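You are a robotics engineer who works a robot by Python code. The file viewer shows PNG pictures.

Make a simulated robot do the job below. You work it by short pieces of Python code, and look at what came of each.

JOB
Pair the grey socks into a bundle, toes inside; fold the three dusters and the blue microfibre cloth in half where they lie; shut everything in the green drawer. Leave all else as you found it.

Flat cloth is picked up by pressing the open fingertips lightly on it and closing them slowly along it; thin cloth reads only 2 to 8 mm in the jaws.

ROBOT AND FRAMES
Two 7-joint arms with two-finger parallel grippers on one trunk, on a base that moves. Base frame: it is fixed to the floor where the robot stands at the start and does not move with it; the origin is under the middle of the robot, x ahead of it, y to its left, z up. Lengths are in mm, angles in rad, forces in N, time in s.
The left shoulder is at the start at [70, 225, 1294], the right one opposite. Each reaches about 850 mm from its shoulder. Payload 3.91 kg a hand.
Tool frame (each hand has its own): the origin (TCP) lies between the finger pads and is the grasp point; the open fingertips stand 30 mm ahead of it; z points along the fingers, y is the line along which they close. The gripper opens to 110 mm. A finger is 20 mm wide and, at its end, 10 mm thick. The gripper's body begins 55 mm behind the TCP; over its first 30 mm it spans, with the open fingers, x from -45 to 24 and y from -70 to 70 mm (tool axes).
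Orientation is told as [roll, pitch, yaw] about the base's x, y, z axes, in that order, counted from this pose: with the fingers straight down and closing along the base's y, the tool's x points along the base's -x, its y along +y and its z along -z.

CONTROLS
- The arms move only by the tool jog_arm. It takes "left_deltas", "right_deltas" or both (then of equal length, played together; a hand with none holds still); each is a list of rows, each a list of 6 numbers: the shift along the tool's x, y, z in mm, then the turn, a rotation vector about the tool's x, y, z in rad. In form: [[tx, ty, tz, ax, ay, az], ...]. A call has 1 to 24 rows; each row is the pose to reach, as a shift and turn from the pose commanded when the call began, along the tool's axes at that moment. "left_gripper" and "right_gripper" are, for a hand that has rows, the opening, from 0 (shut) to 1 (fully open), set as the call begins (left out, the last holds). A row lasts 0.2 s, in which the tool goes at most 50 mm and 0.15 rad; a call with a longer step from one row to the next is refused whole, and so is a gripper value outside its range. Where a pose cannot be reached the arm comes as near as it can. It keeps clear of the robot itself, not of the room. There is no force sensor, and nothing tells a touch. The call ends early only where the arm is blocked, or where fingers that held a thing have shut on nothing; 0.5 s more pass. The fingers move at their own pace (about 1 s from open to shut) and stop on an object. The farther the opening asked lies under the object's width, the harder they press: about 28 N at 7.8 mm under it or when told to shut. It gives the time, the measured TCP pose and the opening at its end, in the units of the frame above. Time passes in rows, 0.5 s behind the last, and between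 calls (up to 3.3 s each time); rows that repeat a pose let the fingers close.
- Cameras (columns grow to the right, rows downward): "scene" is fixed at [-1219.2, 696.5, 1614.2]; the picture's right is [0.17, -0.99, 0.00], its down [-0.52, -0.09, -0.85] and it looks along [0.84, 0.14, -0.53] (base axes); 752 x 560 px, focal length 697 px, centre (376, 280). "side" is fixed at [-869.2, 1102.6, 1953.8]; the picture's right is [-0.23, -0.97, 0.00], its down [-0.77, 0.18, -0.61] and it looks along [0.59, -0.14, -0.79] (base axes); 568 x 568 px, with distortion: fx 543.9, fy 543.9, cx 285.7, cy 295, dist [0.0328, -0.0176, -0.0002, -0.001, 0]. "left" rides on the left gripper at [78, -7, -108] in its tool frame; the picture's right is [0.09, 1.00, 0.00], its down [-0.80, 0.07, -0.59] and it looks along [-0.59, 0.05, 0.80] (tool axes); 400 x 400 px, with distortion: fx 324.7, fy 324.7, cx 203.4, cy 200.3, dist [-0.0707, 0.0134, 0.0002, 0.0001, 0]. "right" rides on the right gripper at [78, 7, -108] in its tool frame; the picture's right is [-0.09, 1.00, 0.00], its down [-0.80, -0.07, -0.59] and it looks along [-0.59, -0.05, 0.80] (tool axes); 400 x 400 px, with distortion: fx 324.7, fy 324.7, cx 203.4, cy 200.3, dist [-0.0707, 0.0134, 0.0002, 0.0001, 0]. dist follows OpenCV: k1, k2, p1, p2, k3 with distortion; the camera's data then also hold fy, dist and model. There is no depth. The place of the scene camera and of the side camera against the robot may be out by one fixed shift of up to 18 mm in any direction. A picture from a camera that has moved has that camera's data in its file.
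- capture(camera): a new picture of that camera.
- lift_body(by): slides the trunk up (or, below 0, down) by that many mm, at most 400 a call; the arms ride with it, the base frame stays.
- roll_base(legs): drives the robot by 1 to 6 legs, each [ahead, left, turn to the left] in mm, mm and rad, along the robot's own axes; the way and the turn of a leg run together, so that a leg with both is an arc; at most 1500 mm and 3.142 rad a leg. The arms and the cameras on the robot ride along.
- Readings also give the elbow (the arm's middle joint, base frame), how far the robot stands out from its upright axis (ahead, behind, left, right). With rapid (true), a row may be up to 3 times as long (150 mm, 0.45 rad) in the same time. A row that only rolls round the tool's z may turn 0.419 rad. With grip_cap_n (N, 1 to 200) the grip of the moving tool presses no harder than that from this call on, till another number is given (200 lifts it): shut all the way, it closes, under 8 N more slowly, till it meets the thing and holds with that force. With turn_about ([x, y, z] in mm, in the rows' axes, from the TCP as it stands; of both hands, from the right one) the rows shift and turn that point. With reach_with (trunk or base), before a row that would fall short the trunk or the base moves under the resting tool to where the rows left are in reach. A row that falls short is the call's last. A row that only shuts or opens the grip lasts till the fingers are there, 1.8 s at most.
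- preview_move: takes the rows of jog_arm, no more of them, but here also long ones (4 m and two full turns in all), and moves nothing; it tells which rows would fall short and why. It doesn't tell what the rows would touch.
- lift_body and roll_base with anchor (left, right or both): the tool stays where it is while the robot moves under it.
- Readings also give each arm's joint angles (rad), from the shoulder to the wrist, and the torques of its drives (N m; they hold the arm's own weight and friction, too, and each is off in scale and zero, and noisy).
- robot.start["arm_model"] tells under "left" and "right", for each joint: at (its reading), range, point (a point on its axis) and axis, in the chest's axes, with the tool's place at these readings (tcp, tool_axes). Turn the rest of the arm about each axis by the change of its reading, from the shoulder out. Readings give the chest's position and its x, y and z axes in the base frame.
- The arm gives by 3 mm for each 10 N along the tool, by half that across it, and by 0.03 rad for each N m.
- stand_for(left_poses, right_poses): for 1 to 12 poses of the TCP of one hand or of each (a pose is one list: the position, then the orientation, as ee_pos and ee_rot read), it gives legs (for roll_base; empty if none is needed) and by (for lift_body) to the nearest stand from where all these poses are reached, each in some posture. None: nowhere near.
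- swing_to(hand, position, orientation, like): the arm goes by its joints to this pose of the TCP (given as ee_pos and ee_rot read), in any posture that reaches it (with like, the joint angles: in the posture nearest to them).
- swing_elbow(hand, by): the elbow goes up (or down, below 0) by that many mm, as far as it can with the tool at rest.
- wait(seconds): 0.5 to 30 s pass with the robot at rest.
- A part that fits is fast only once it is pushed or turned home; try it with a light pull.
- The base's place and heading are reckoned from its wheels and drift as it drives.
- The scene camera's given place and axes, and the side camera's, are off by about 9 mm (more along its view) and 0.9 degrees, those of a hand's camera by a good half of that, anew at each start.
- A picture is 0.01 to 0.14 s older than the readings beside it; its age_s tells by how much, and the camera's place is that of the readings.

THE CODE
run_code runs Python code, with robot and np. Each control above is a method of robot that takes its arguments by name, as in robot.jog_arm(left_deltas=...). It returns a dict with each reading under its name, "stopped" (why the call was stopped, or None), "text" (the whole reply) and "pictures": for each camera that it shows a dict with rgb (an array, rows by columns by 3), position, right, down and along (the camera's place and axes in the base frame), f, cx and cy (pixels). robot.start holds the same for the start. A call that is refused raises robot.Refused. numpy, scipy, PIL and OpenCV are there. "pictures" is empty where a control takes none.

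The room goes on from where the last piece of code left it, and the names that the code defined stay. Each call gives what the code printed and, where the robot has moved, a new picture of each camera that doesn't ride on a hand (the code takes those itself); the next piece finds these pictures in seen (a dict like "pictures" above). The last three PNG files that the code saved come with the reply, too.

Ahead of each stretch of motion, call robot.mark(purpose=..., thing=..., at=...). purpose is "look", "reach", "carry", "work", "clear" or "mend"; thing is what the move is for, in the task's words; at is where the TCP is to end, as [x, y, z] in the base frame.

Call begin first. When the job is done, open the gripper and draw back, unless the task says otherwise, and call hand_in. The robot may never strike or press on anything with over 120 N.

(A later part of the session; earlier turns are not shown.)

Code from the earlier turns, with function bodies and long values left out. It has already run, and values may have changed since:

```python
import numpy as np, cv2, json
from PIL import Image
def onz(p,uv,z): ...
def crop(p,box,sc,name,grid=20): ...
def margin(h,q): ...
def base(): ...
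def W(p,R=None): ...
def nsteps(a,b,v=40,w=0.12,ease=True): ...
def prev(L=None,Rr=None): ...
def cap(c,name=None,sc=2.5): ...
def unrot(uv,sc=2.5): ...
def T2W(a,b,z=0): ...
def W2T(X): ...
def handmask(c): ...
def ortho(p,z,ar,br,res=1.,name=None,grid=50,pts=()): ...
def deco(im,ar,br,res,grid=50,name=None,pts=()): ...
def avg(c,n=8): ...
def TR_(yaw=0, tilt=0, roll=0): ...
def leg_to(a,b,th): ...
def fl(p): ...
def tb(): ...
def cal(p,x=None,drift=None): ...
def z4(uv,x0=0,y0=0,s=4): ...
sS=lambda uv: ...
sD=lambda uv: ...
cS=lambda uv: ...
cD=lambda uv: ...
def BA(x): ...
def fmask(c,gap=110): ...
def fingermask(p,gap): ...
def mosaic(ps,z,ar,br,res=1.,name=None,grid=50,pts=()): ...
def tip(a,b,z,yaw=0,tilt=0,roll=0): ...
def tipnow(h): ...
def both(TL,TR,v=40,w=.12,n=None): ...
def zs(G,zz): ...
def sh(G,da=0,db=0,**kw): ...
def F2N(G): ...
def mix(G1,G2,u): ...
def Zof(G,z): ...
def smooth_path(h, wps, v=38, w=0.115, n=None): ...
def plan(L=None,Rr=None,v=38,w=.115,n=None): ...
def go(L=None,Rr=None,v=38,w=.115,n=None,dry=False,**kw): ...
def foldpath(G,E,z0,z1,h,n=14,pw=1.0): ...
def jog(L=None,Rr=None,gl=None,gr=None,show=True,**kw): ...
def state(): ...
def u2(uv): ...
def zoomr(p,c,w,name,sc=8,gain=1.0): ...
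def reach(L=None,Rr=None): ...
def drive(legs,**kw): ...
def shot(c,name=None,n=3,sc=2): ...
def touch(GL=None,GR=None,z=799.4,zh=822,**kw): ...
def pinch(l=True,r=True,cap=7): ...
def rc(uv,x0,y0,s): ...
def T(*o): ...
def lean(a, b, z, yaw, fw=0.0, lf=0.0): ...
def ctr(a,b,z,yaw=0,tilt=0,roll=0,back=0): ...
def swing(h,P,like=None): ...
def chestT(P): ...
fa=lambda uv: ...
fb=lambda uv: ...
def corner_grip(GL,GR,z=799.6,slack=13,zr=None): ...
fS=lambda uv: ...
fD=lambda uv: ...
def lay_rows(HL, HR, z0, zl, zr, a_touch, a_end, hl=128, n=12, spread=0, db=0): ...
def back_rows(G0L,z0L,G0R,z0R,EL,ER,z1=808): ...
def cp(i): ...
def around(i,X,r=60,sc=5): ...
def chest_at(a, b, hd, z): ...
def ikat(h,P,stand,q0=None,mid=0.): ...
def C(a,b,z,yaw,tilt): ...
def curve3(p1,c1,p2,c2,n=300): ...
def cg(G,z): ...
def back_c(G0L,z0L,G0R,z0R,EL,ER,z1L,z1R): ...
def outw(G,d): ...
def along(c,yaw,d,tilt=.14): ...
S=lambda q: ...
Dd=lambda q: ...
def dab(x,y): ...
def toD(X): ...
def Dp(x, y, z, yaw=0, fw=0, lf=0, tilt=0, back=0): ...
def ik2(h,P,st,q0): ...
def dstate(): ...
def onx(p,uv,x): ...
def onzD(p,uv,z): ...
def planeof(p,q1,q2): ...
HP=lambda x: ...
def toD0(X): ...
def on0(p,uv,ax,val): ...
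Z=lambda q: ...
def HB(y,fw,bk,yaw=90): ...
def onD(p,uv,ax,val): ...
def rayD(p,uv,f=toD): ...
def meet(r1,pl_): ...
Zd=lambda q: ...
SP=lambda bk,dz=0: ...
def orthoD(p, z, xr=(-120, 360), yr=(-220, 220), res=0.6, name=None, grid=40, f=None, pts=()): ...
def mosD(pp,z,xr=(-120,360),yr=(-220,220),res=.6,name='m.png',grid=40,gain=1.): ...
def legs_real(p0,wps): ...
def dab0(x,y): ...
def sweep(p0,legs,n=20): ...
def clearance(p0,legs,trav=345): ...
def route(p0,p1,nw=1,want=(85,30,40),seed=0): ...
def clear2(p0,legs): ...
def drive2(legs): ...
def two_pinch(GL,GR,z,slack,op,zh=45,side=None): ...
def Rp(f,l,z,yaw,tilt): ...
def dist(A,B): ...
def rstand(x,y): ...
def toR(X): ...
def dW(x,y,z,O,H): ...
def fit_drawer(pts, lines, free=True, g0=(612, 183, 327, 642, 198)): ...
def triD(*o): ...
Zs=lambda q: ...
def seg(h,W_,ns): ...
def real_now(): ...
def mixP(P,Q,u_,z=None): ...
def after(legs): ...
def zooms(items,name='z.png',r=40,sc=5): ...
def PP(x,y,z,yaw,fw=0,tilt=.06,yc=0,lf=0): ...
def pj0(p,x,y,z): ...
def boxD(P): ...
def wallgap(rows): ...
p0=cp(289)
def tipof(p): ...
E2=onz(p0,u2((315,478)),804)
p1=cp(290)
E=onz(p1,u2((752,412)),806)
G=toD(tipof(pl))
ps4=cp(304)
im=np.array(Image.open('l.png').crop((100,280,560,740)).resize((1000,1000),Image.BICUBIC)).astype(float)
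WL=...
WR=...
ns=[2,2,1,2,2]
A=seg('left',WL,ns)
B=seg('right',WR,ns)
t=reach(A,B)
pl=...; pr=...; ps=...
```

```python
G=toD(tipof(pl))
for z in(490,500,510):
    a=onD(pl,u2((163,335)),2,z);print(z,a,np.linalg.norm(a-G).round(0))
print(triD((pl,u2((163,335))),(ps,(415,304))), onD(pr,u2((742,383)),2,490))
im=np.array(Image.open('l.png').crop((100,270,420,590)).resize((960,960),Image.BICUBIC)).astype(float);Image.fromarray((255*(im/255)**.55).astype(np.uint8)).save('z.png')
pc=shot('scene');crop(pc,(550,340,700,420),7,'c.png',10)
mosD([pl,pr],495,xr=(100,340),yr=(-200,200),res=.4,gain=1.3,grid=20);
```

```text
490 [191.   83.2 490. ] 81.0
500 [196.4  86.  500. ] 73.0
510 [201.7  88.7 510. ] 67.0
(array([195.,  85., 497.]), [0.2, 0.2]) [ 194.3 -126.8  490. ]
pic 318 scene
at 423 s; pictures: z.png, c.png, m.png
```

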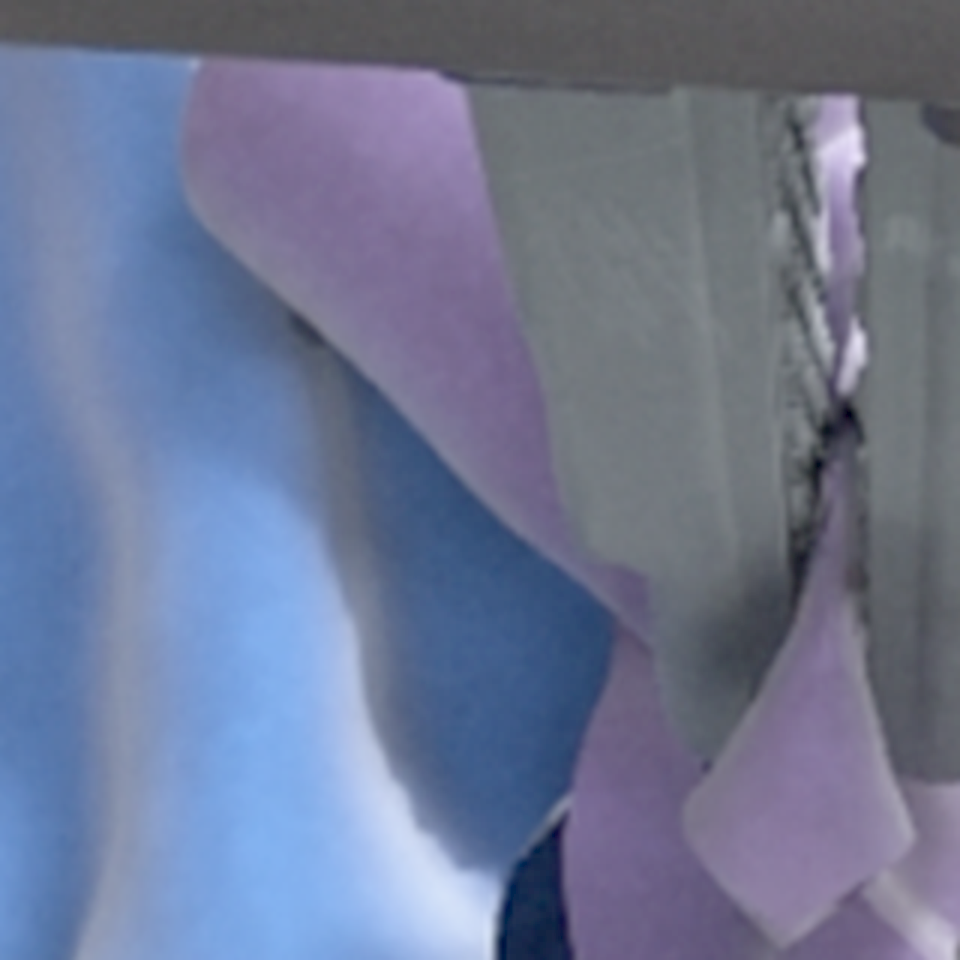

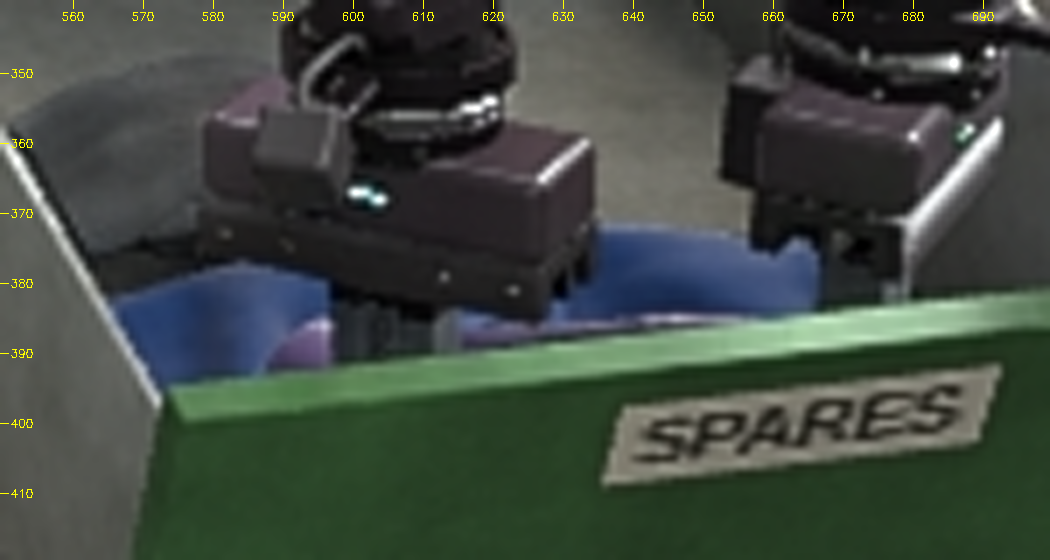

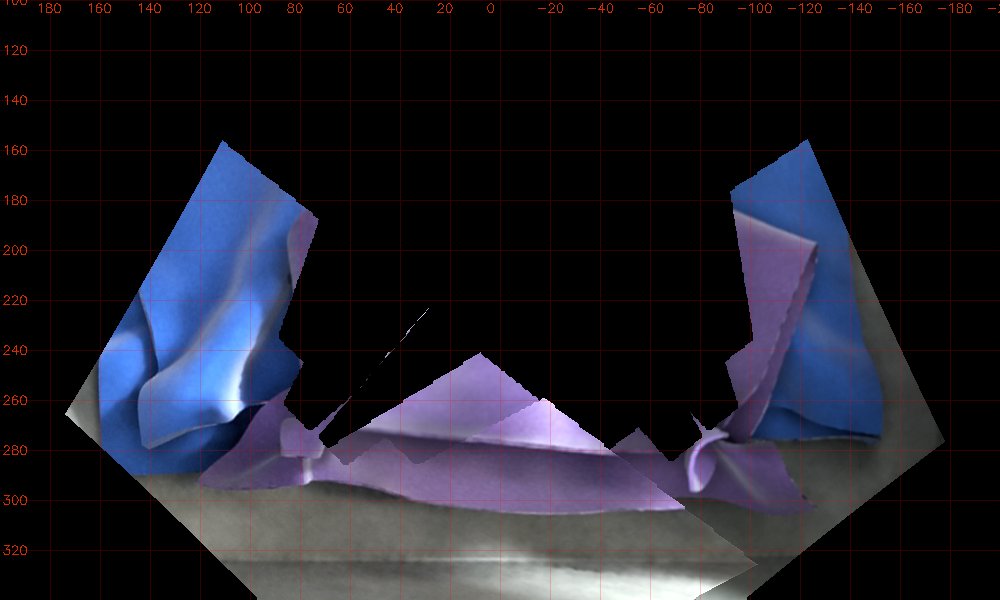

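```python
WL=[(268,72,515,-50,-.33,0,.06),(264,60,540,-46,-.3,-.07,.06),(266,30,540,-44,-.3,-.25,.06),(268,17,520,-45,-.33,-.35,.06),(267,18,503,-47,-.33,-.33,.06)]
WR=[(268,-81,515,44,-.33,0,.06),(265,-89,518,43,-.31,-.04,.06),(264,-105,518,43,-.3,-.13,.06),(263,-109,515,43,-.3,-.17,.06),(263,-109,511,43,-.3,-.17,.06)]
ns=[2,2,1,1]
A=seg('left',WL,ns);B=seg('right',WR,ns)
print([round(float(np.linalg.norm((a[0]+30*a[1][:,2])-(b[0]+30*b[1][:,2])))) for a,b in zip(A,B)])
print(wallgap(A),wallgap(B))
t=reach(A,B);print(t)
robot.mark(purpose='mend',thing='purple duster: left end turned under',at=[float(v) for v in A[-1][0]])
if 'every' in t and min(*wallgap(A),*wallgap(B))>7:
    jog(A,B);dstate();pl=shot('left','l.png');pr=shot('right','r.png');ps=shot('side');crop(ps,(380,240,500,340),8,'s.png',10)
```

```text
[151, 151, 144, 137, 126, 127]
[28. 17.] [14. 19.]
every row is in reach
t 424.7 stopped None base [326.5  91.5] -1.837 chestz 1100.1
  left tip [ 253.5 -238.4  503.3] low 499.4 gap 3.6 q [1.1, 0.34, -2.07, 1.32, -0.7, 0.18, 1.66] err [ 0.3 -1.   0.2] 0.009
  right tip [ 131.8 -206.   511.8] low 508.6 gap 3.2 q [1.22, 0.22, -2.18, 1.34, -1.04, 0.0, 2.06] err [ 1.1 -1.7  0.8] 0.003
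 D base [603.1  -7.9] 0.029 left [266.2  18.4 503.3] elbow [291. 309. 962.] right [ 261.7 -107.5  511.8] elbow [ 253. -273.  988.] 
pic 319 left
pic 320 right
pic 321 side
at 425 s; pictures: scene, side, l.png, r.png, s.png
```

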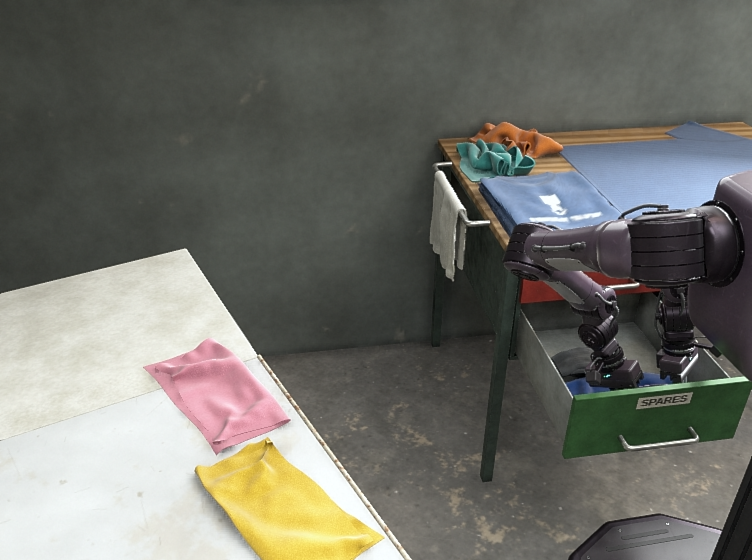

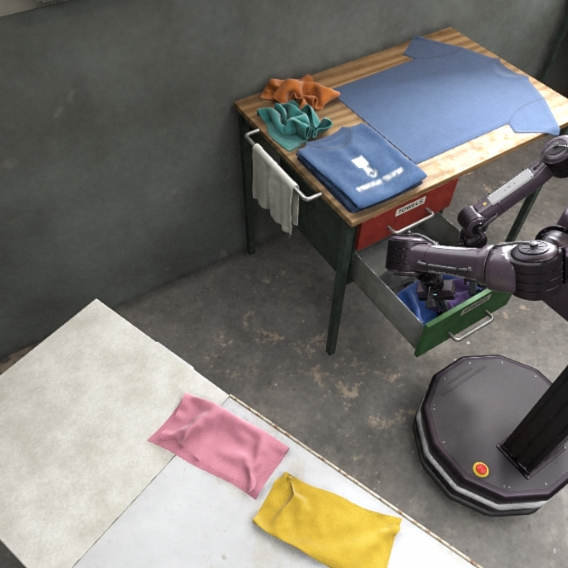

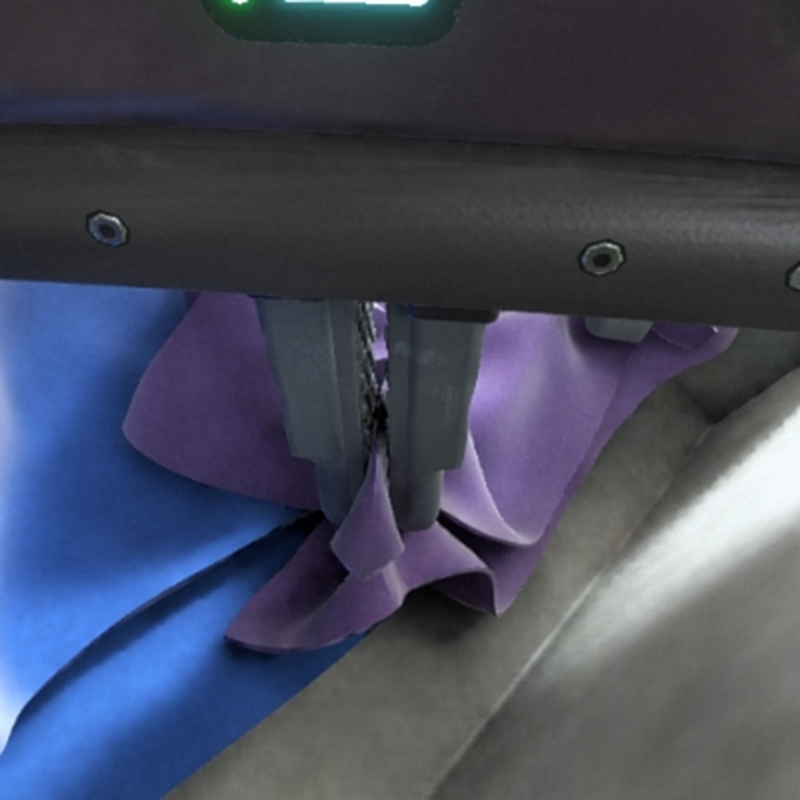

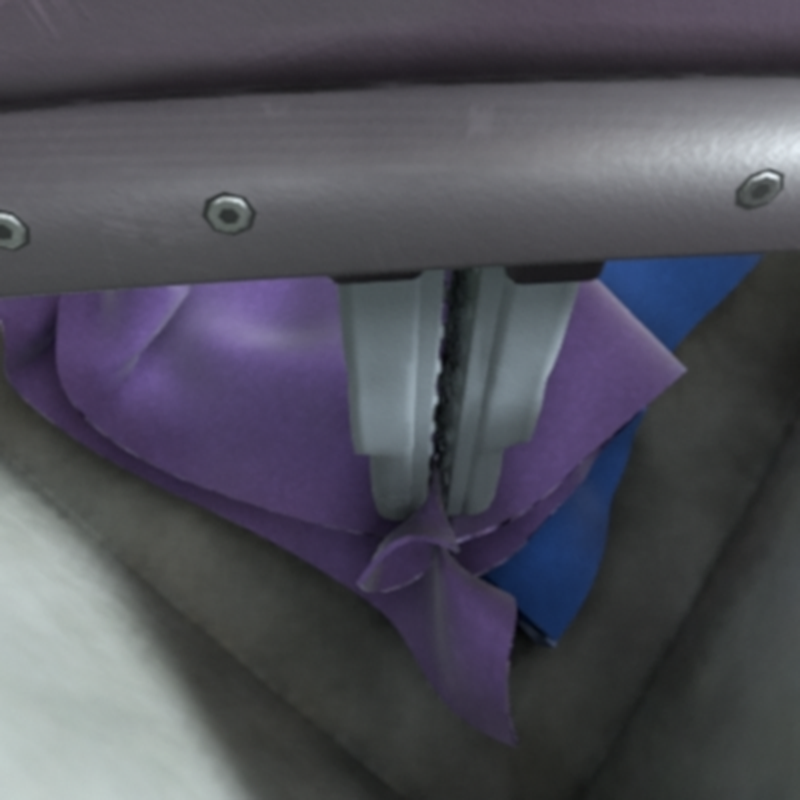

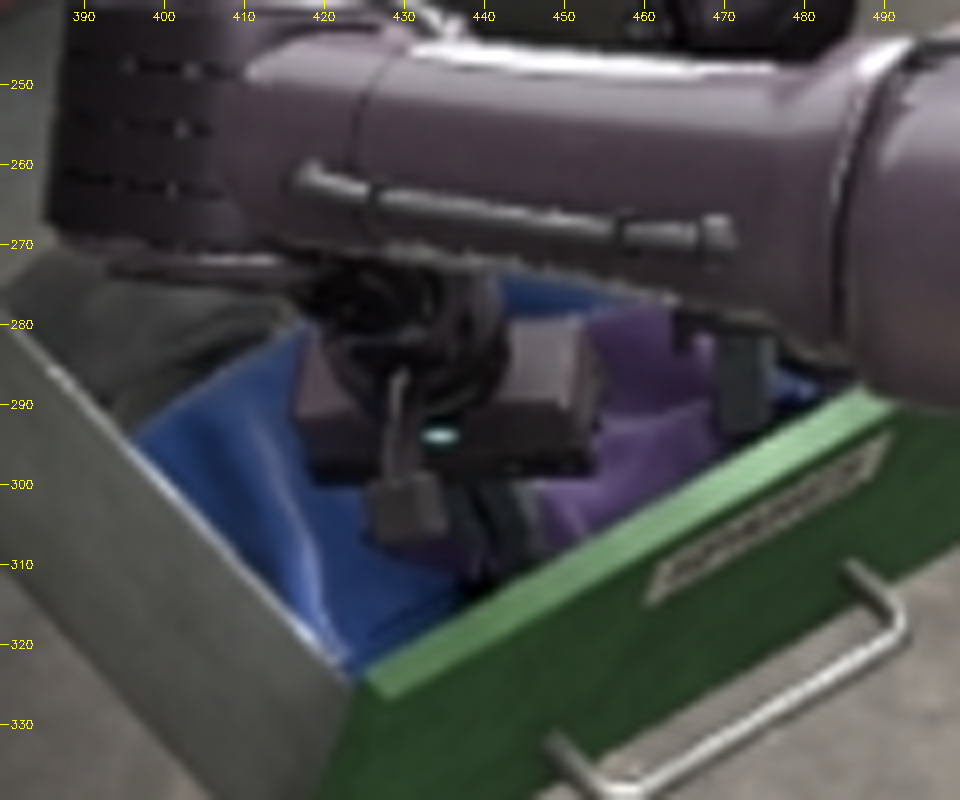

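```python
WL=[(267,18,503,-47,-.33,-.33,.06),(264,31,498,-47,-.31,-.24,.06),(260,45,495,-47,-.28,-.13,.06)]
WR=[(263,-109,511,43,-.3,-.17,.06),(261,-108,506,43,-.29,-.17,.06),(258,-107,502,43,-.27,-.16,.06)]
ns=[2,2]
A=seg('left',WL,ns);B=seg('right',WR,ns)
print([round(float(np.linalg.norm((a[0]+30*a[1][:,2])-(b[0]+30*b[1][:,2])))) for a,b in zip(A,B)])
print(wallgap(A),wallgap(B))
t=reach(A,B);print(t)
robot.mark(purpose='carry',thing='folded purple duster onto the blue cloth',at=[float(v) for v in A[-1][0]])
if 'every' in t and min(*wallgap(A),*wallgap(B))>7:
    jog(A,B);dstate();pl=shot('left','l.png');pr=shot('right','r.png');ps=shot('side');crop(ps,(380,240,500,340),8,'s.png',10)
```

```text
[133, 139, 146, 152]
[26. 20.] [15. 17.]
every row is in reach
t 426.7 stopped None base [326.5  91.5] -1.837 chestz 1099.0
  left tip [ 277.1 -252.5  494.3] low 492.0 gap 3.6 q [1.14, 0.28, -2.1, 1.32, -0.82, 0.03, 1.76] err [ 0.1 -0.3 -0.7] 0.007
  right tip [ 132.1 -211.2  502.6] low 499.7 gap 3.2 q [1.18, 0.23, -2.13, 1.32, -1.05, -0.07, 2.01] err [ 1.  -1.5  0.6] 0.005
 D base [603.1  -7.9] 0.029 left [259.6  45.1 494.3] elbow [282. 292. 967.] right [ 256.9 -105.7  502.6] elbow [ 258. -277.  976.] 
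pic 322 left
pic 323 right
pic 324 side
at 427 s; pictures: scene, side, l.png, r.png, s.png
```

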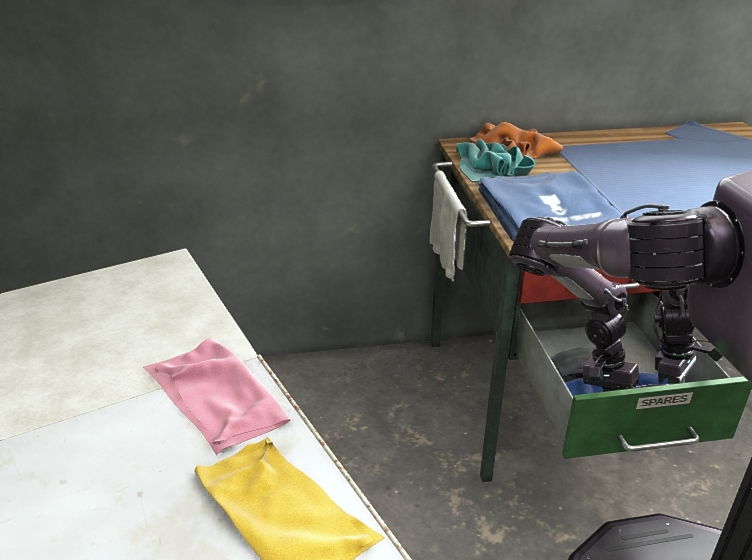

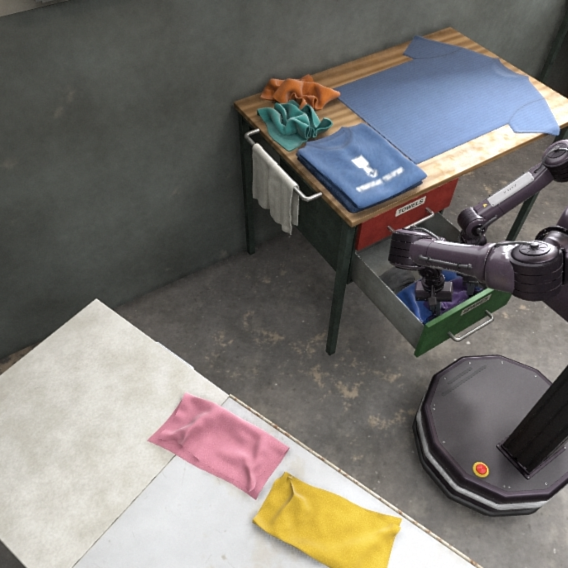

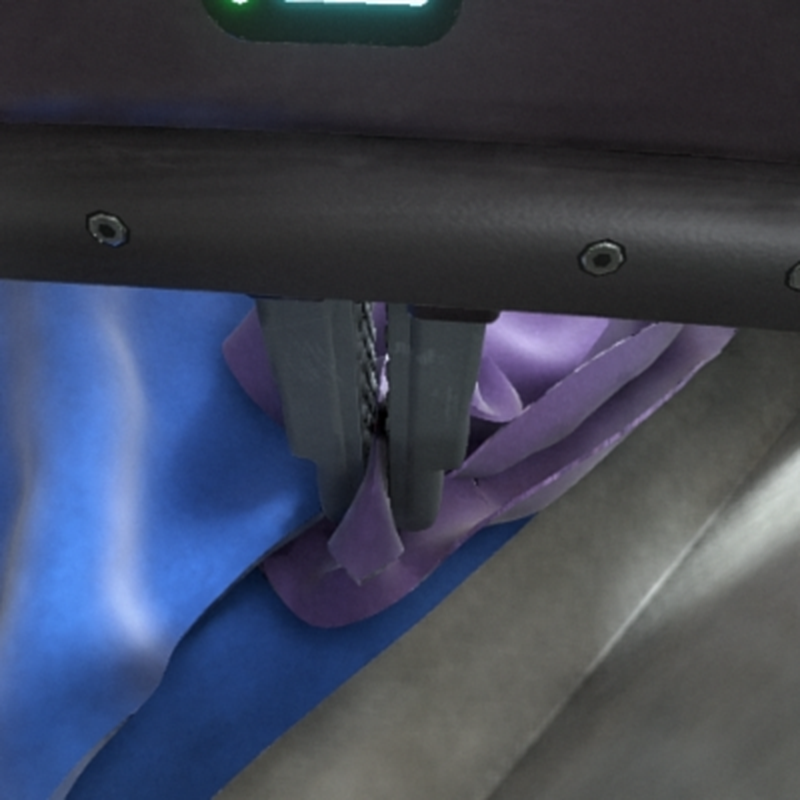

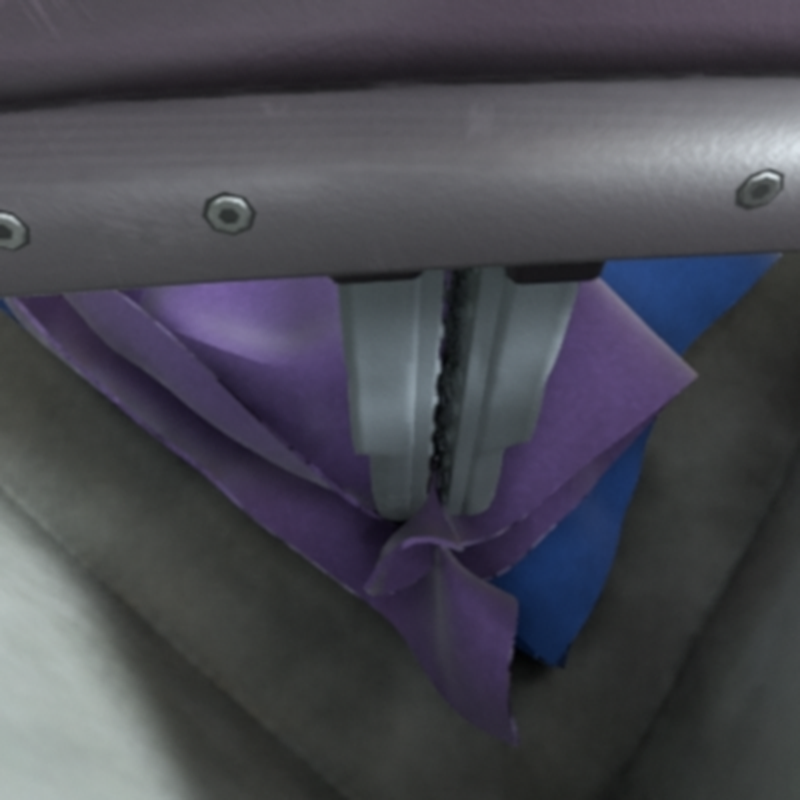

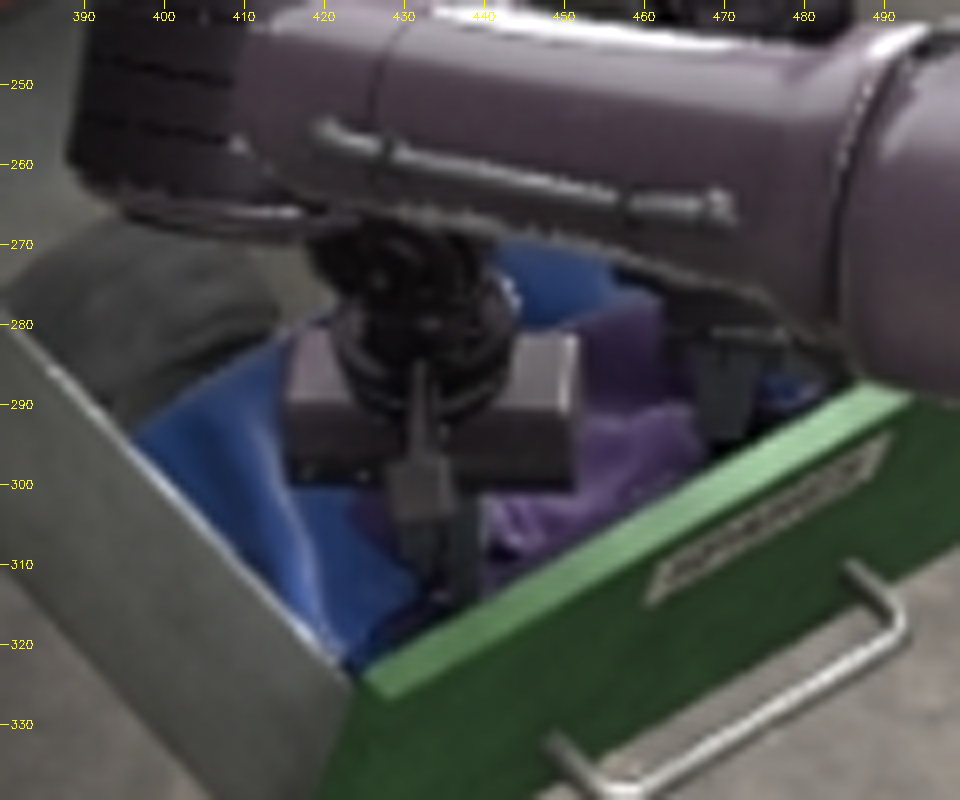

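```python
WL=[(260,45,495,-47,-.28,-.13,.06),(254,48,530,-46,-.24,-.1,.06),(236,60,590,-45,-.12,-.04,.06),(215,110,670,-44,-.03,0,.06),(205,180,706,-43,0,0,.06),(200,232,700,-43,0,0,.06)]
WR=[(258,-107,502,43,-.27,-.16,.06),(253,-104,533,43,-.24,-.13,.06),(236,-92,590,44,-.12,-.05,.06),(215,-42,670,45,-.03,0,.06),(205,28,706,45,0,0,.06),(200,80,700,45,0,0,.06)]
ns=[2,2,3,3,3]
A=seg('left',WL,ns);B=seg('right',WR,ns)
print([round(float(np.linalg.norm((a[0]+30*a[1][:,2])-(b[0]+30*b[1][:,2])))) for a,b in zip(A,B)])
print(wallgap(A),wallgap(B))
t=reach(A,B);print(t)
robot.mark(purpose='mend',thing='purple duster: left end bunched, lay it anew',at=[float(v) for v in A[-1][0]])
if 'every' in t and min(*wallgap(A),*wallgap(B))>7:
    jog(A,B);dstate();pl=shot('left','l.png');pr=shot('right','r.png');pc=shot('scene');crop(pc,(490,270,660,400),6,'c.png',10)
```

```text
[152, 152, 152, 152, 152, 152, 152, 152, 152, 152, 152, 152, 152]
[33. 20.] [16. 23.]
every row is in reach
t 430.5 stopped None base [326.5  91.5] -1.837 chestz 1101.3
  left tip [ 439.8 -364.8  700. ] low 699.3 gap 3.4 q [1.68, 0.97, -2.08, 2.0, -1.1, -0.13, 1.77] err [ 1.3 -0.9 -0. ] 0.003
  right tip [ 295.4 -321.5  699.6] low 699.1 gap 3.2 q [1.5, -0.0, -1.85, 1.51, -1.25, -0.1, 2.33] err [ 2.4 -1.9 -0.3] 0.006
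 D base [603.1  -7.9] 0.029 left [199.5 233.4 700. ] elbow [ 364.  460. 1112.] right [198.9  82.7 699.6] elbow [ 231. -204. 1076.] 
pic 325 left
pic 326 right
pic 327 scene
at 431 s; pictures: scene, side, l.png, r.png, c.png
```

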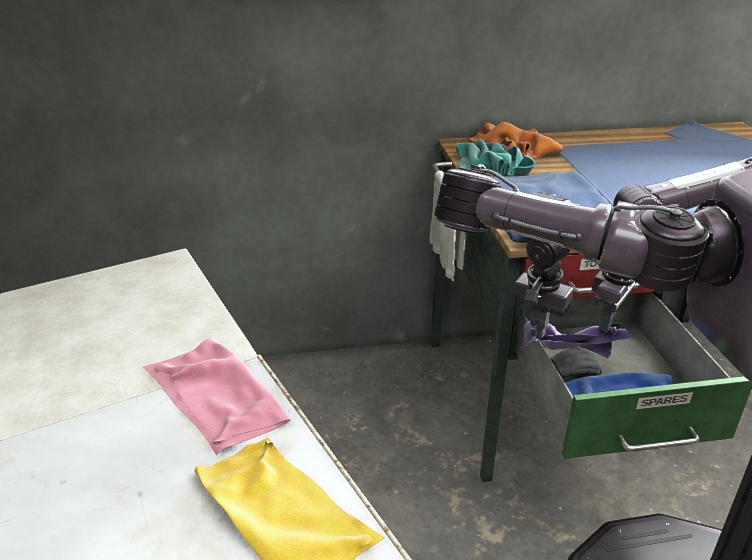

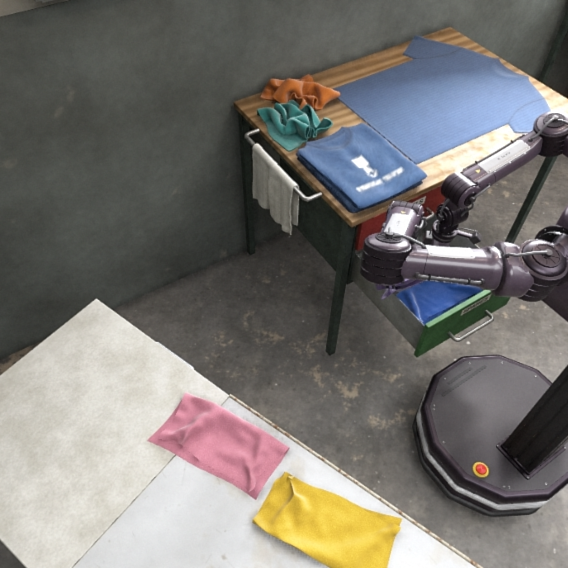

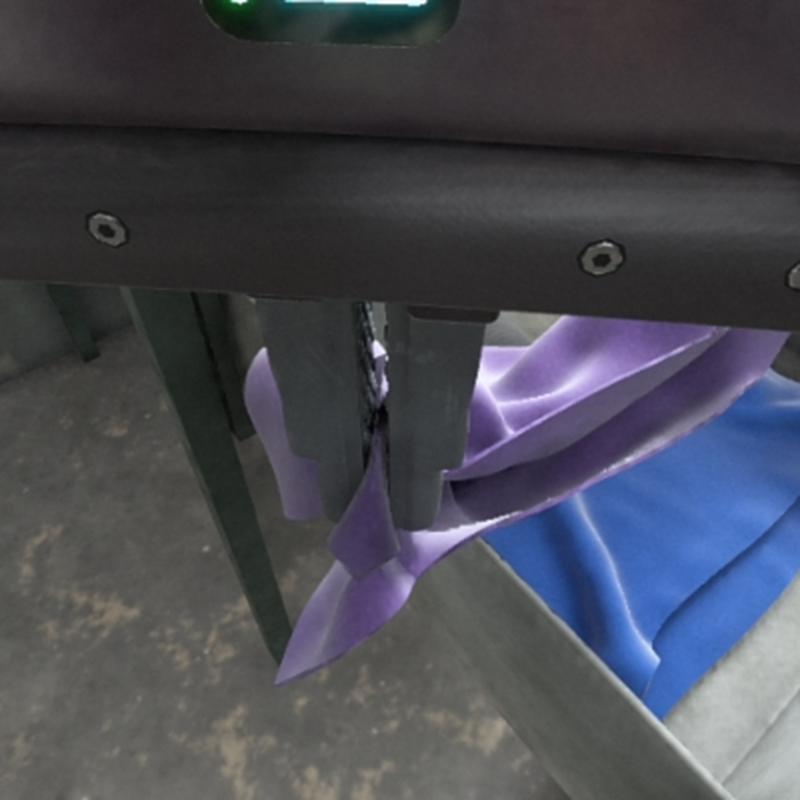

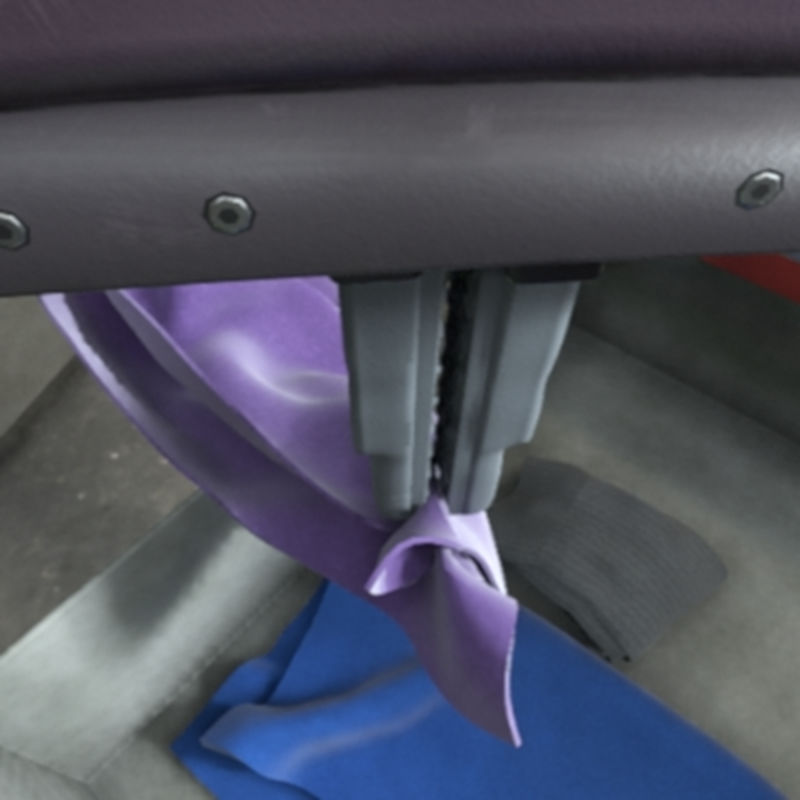

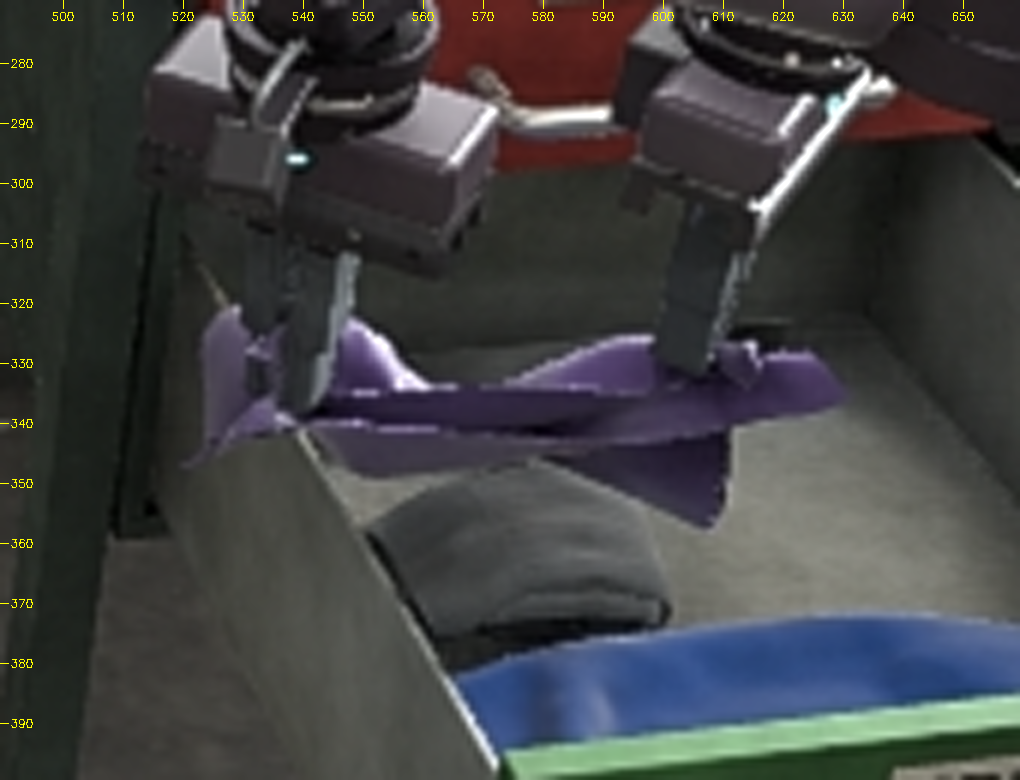

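```python
for z in(615,625,635): print(z,on0(pc,(608,357),2,z))
print(triD((pl,u2((286,517))),(pc,(523.5,340))),triD((pl,u2((264,350))),(pc,(528,321))))
print(pj0(pc,199.5,233.4,700),pj0(pc,198.9,82.7,699.6))
mosD([pr,pl],485,xr=(0,340),yr=(-200,200),res=.5,gain=1.3,grid=20);
```

```text
615 [198.3  60.  615. ]
625 [209.9  67.3 625. ]
635 [221.4  74.6 635. ]
(array([174., 252., 668.]), [3.1, 3.1]) (array([126., 227., 682.]), [2.1, 2.1])
[539.1 334.5] [605.1 327.6]
at 431 s; pictures: m.png
```

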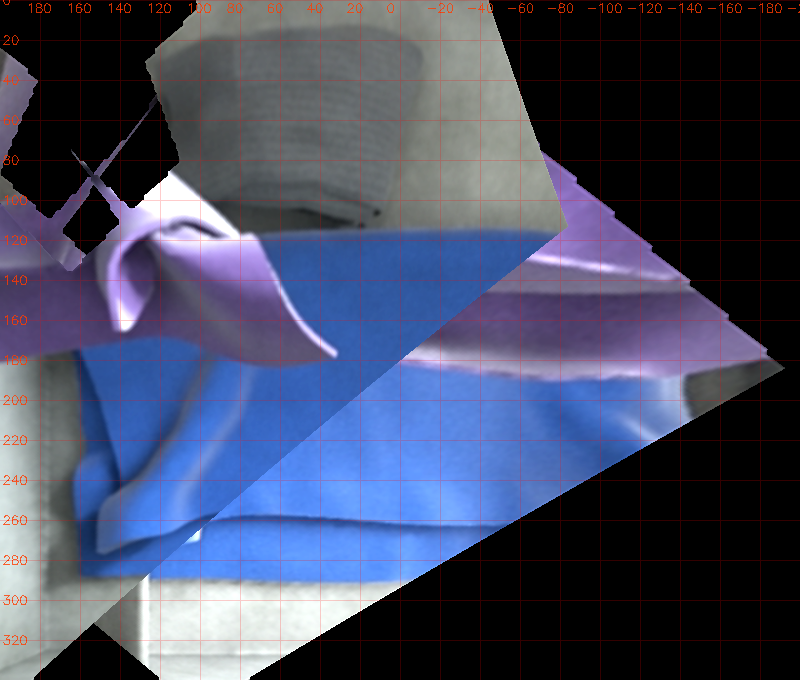

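```python
WL=[(200,232,700,-43,0,0,.06),(192,234,640,-43,-.08,0,.06),(190,232,595,-42,-.15,0,.06),(190,212,611,-42,-.17,0,.06),(190,185,618,-42,-.17,0,.06),(188,150,617,-42,-.15,0,.06),(186,126,606,-42,-.12,0,.06)]
WR=[(200,80,700,45,0,0,.06),(192,83,645,45,-.05,0,.06),(190,88,624,45,-.08,0,.06),(190,62,624,45,-.08,0,.06),(190,34,626,45,-.08,0,.06),(188,-1,626,45,-.06,0,.06),(186,-25,622,45,-.04,0,.06)]
ns=[2,2,1,2,2,2]
A=seg('left',WL,ns);B=seg('right',WR,ns)
print([round(float(np.linalg.norm((a[0]+30*a[1][:,2])-(b[0]+30*b[1][:,2])))) for a,b in zip(A,B)])
print(wallgap(A),wallgap(B))
t=reach(A,B);print(t)
if 'every' in t and min(*wallgap(A),*wallgap(B))>7:
    jog(A,B);dstate();pl=shot('left','l.png');pr=shot('right','r.png');pc=shot('scene');crop(pc,(520,300,690,430),6,'c.png',10)
```

```text
[152, 151, 148, 147, 151, 151, 151, 151, 151, 152, 152]
[65. 77.] [99. 74.]
every row is in reach
t 433.2 stopped None base [326.5  91.5] -1.837 chestz 1097.7
  left tip [ 333.  -347.5  605.8] low 605.0 gap 3.4 q [1.42, 0.52, -2.03, 1.61, -1.03, -0.07, 1.9] err [ 0.1 -1.  -0.2] 0.007
  right tip [ 190.7 -303.7  622.8] low 622.4 gap 3.2 q [1.43, 0.26, -2.0, 1.58, -1.07, -0.14, 2.13] err [ 2.1 -1.4  0.8] 0.007
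 D base [603.1  -7.9] 0.029 left [185.  126.2 605.8] elbow [ 281.  357. 1047.] right [185.5 -22.7 622.8] elbow [ 238. -284. 1048.] 
pic 328 left
pic 329 right
pic 330 scene
at 434 s; pictures: scene, side, l.png, r.png, c.png
```

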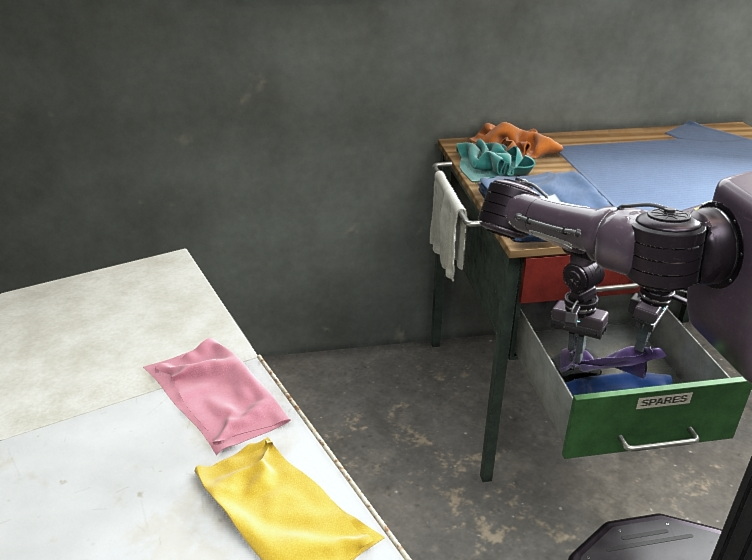

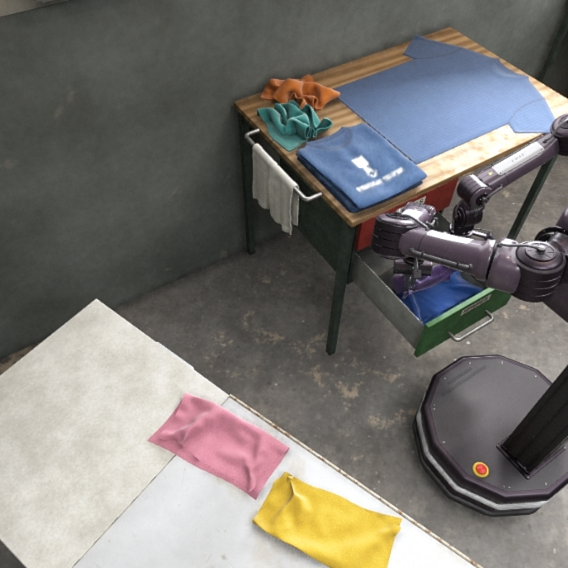

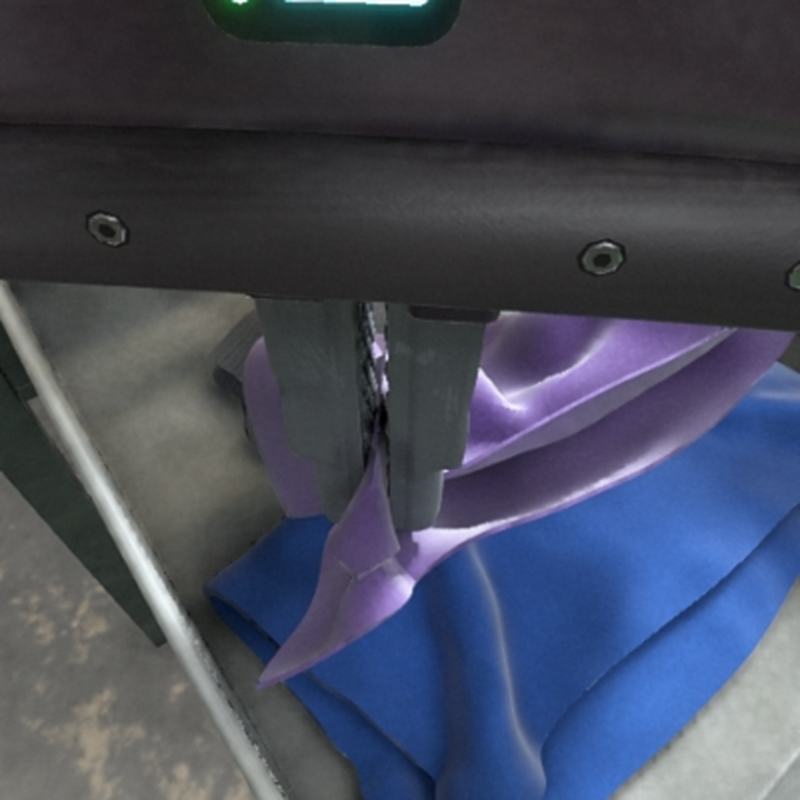

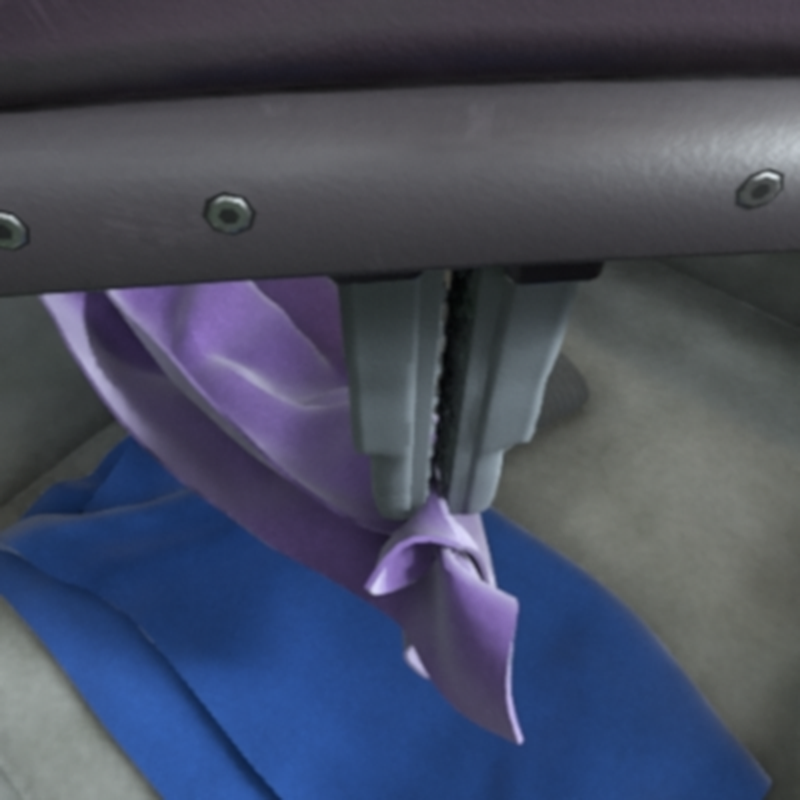

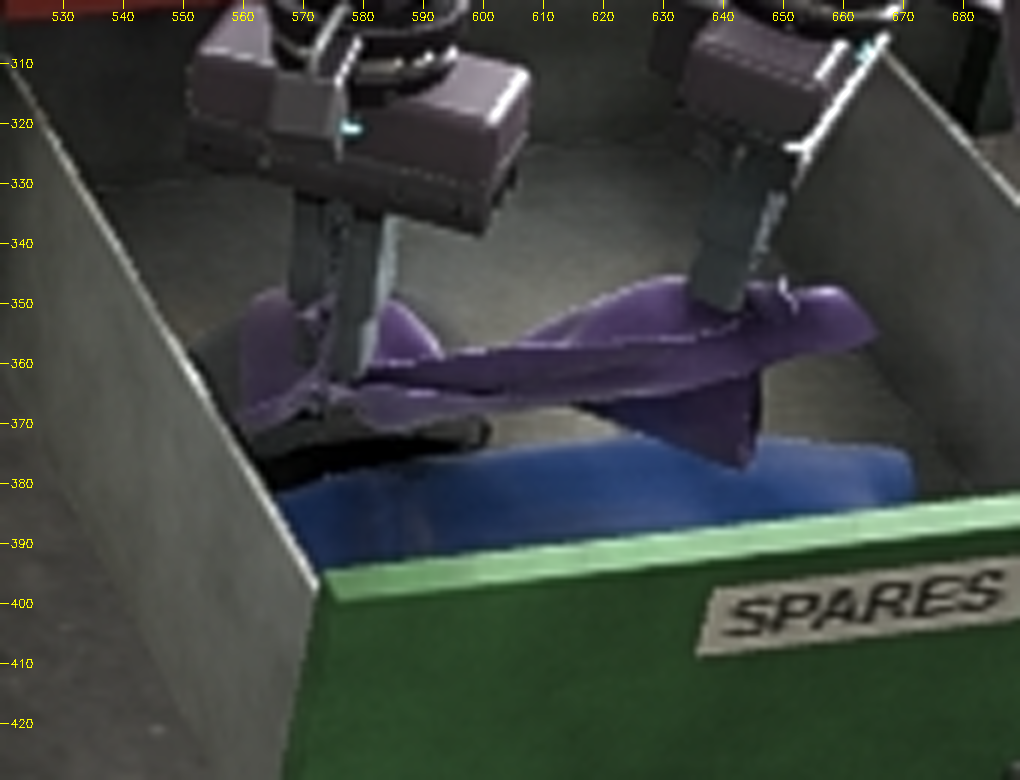

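```python
WR=[(186,-25,622,45,-.04,0,.06),(165,-70,600,39,.04,0,.06),(156,-92,567,35,.06,0,.06),(174,-68,545,35,.02,0,.06),(194,-45,530,36,-.03,0,.06),(198,-43,527,36,-.05,0,.06),(219,-62,521,38,-.13,0,.06),(241,-78,513,41,-.22,0,.06),(262,-83,504,44,-.3,0,.06)]
WL=[(186,126,606,-42,-.12,0,.06),(165,81,610,-38,.02,0,.06),(156,55,604,-35,.06,0,.06),(174,78,590,-35,.02,0,.06),(194,100,576,-36,-.03,0,.06),(198,107,556,-37,-.05,0,.06),(219,90,534,-39,-.13,0,.06),(241,75,517,-42,-.22,0,.06),(262,70,503,-45,-.3,0,.06)]
ns=[2,2,2,2,2,2,2,2]
A=seg('left',WL,ns);B=seg('right',WR,ns)
print([round(float(np.linalg.norm((a[0]+30*a[1][:,2])-(b[0]+30*b[1][:,2])))) for a,b in zip(A,B)])
print(wallgap(A),wallgap(B))
t=reach(A,B);print(t)
robot.mark(purpose='carry',thing='folded purple duster onto the blue cloth',at=[float(v) for v in B[-1][0]])
if 'every' in t and min(*wallgap(A),*wallgap(B))>7:
    jog(A,B);dstate();pl=shot('left','l.png');pr=shot('right','r.png');ps=shot('side');crop(ps,(380,240,500,340),8,'s.png',10)
```

```text
[151, 151, 151, 152, 152, 153, 152, 152, 152, 153, 152, 153, 153, 153, 153, 153]
[18. 19.] [25. 18.]
every row is in reach
t 437.9 stopped None base [326.5  91.5] -1.837 chestz 1098.9
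  left tip [ 301.1 -257.9  503. ] low 500.1 gap 3.6 q [1.16, 0.26, -2.09, 1.32, -0.96, 0.0, 1.86] err [-0.3 -0.5  0. ] 0.006
  right tip [ 156.6 -214.2  504.8] low 501.9 gap 3.2 q [1.17, 0.31, -2.1, 1.37, -0.93, -0.01, 1.93] err [ 1.4 -1.2  0.8] 0.006
 D base [603.1  -7.9] 0.029 left [261.4  69.6 503. ] elbow [277. 286. 972.] right [261.1 -81.4 504.8] elbow [ 263. -299.  977.] 
pic 331 left
pic 332 right
pic 333 side
at 438 s; pictures: scene, side, l.png, r.png, s.png
```

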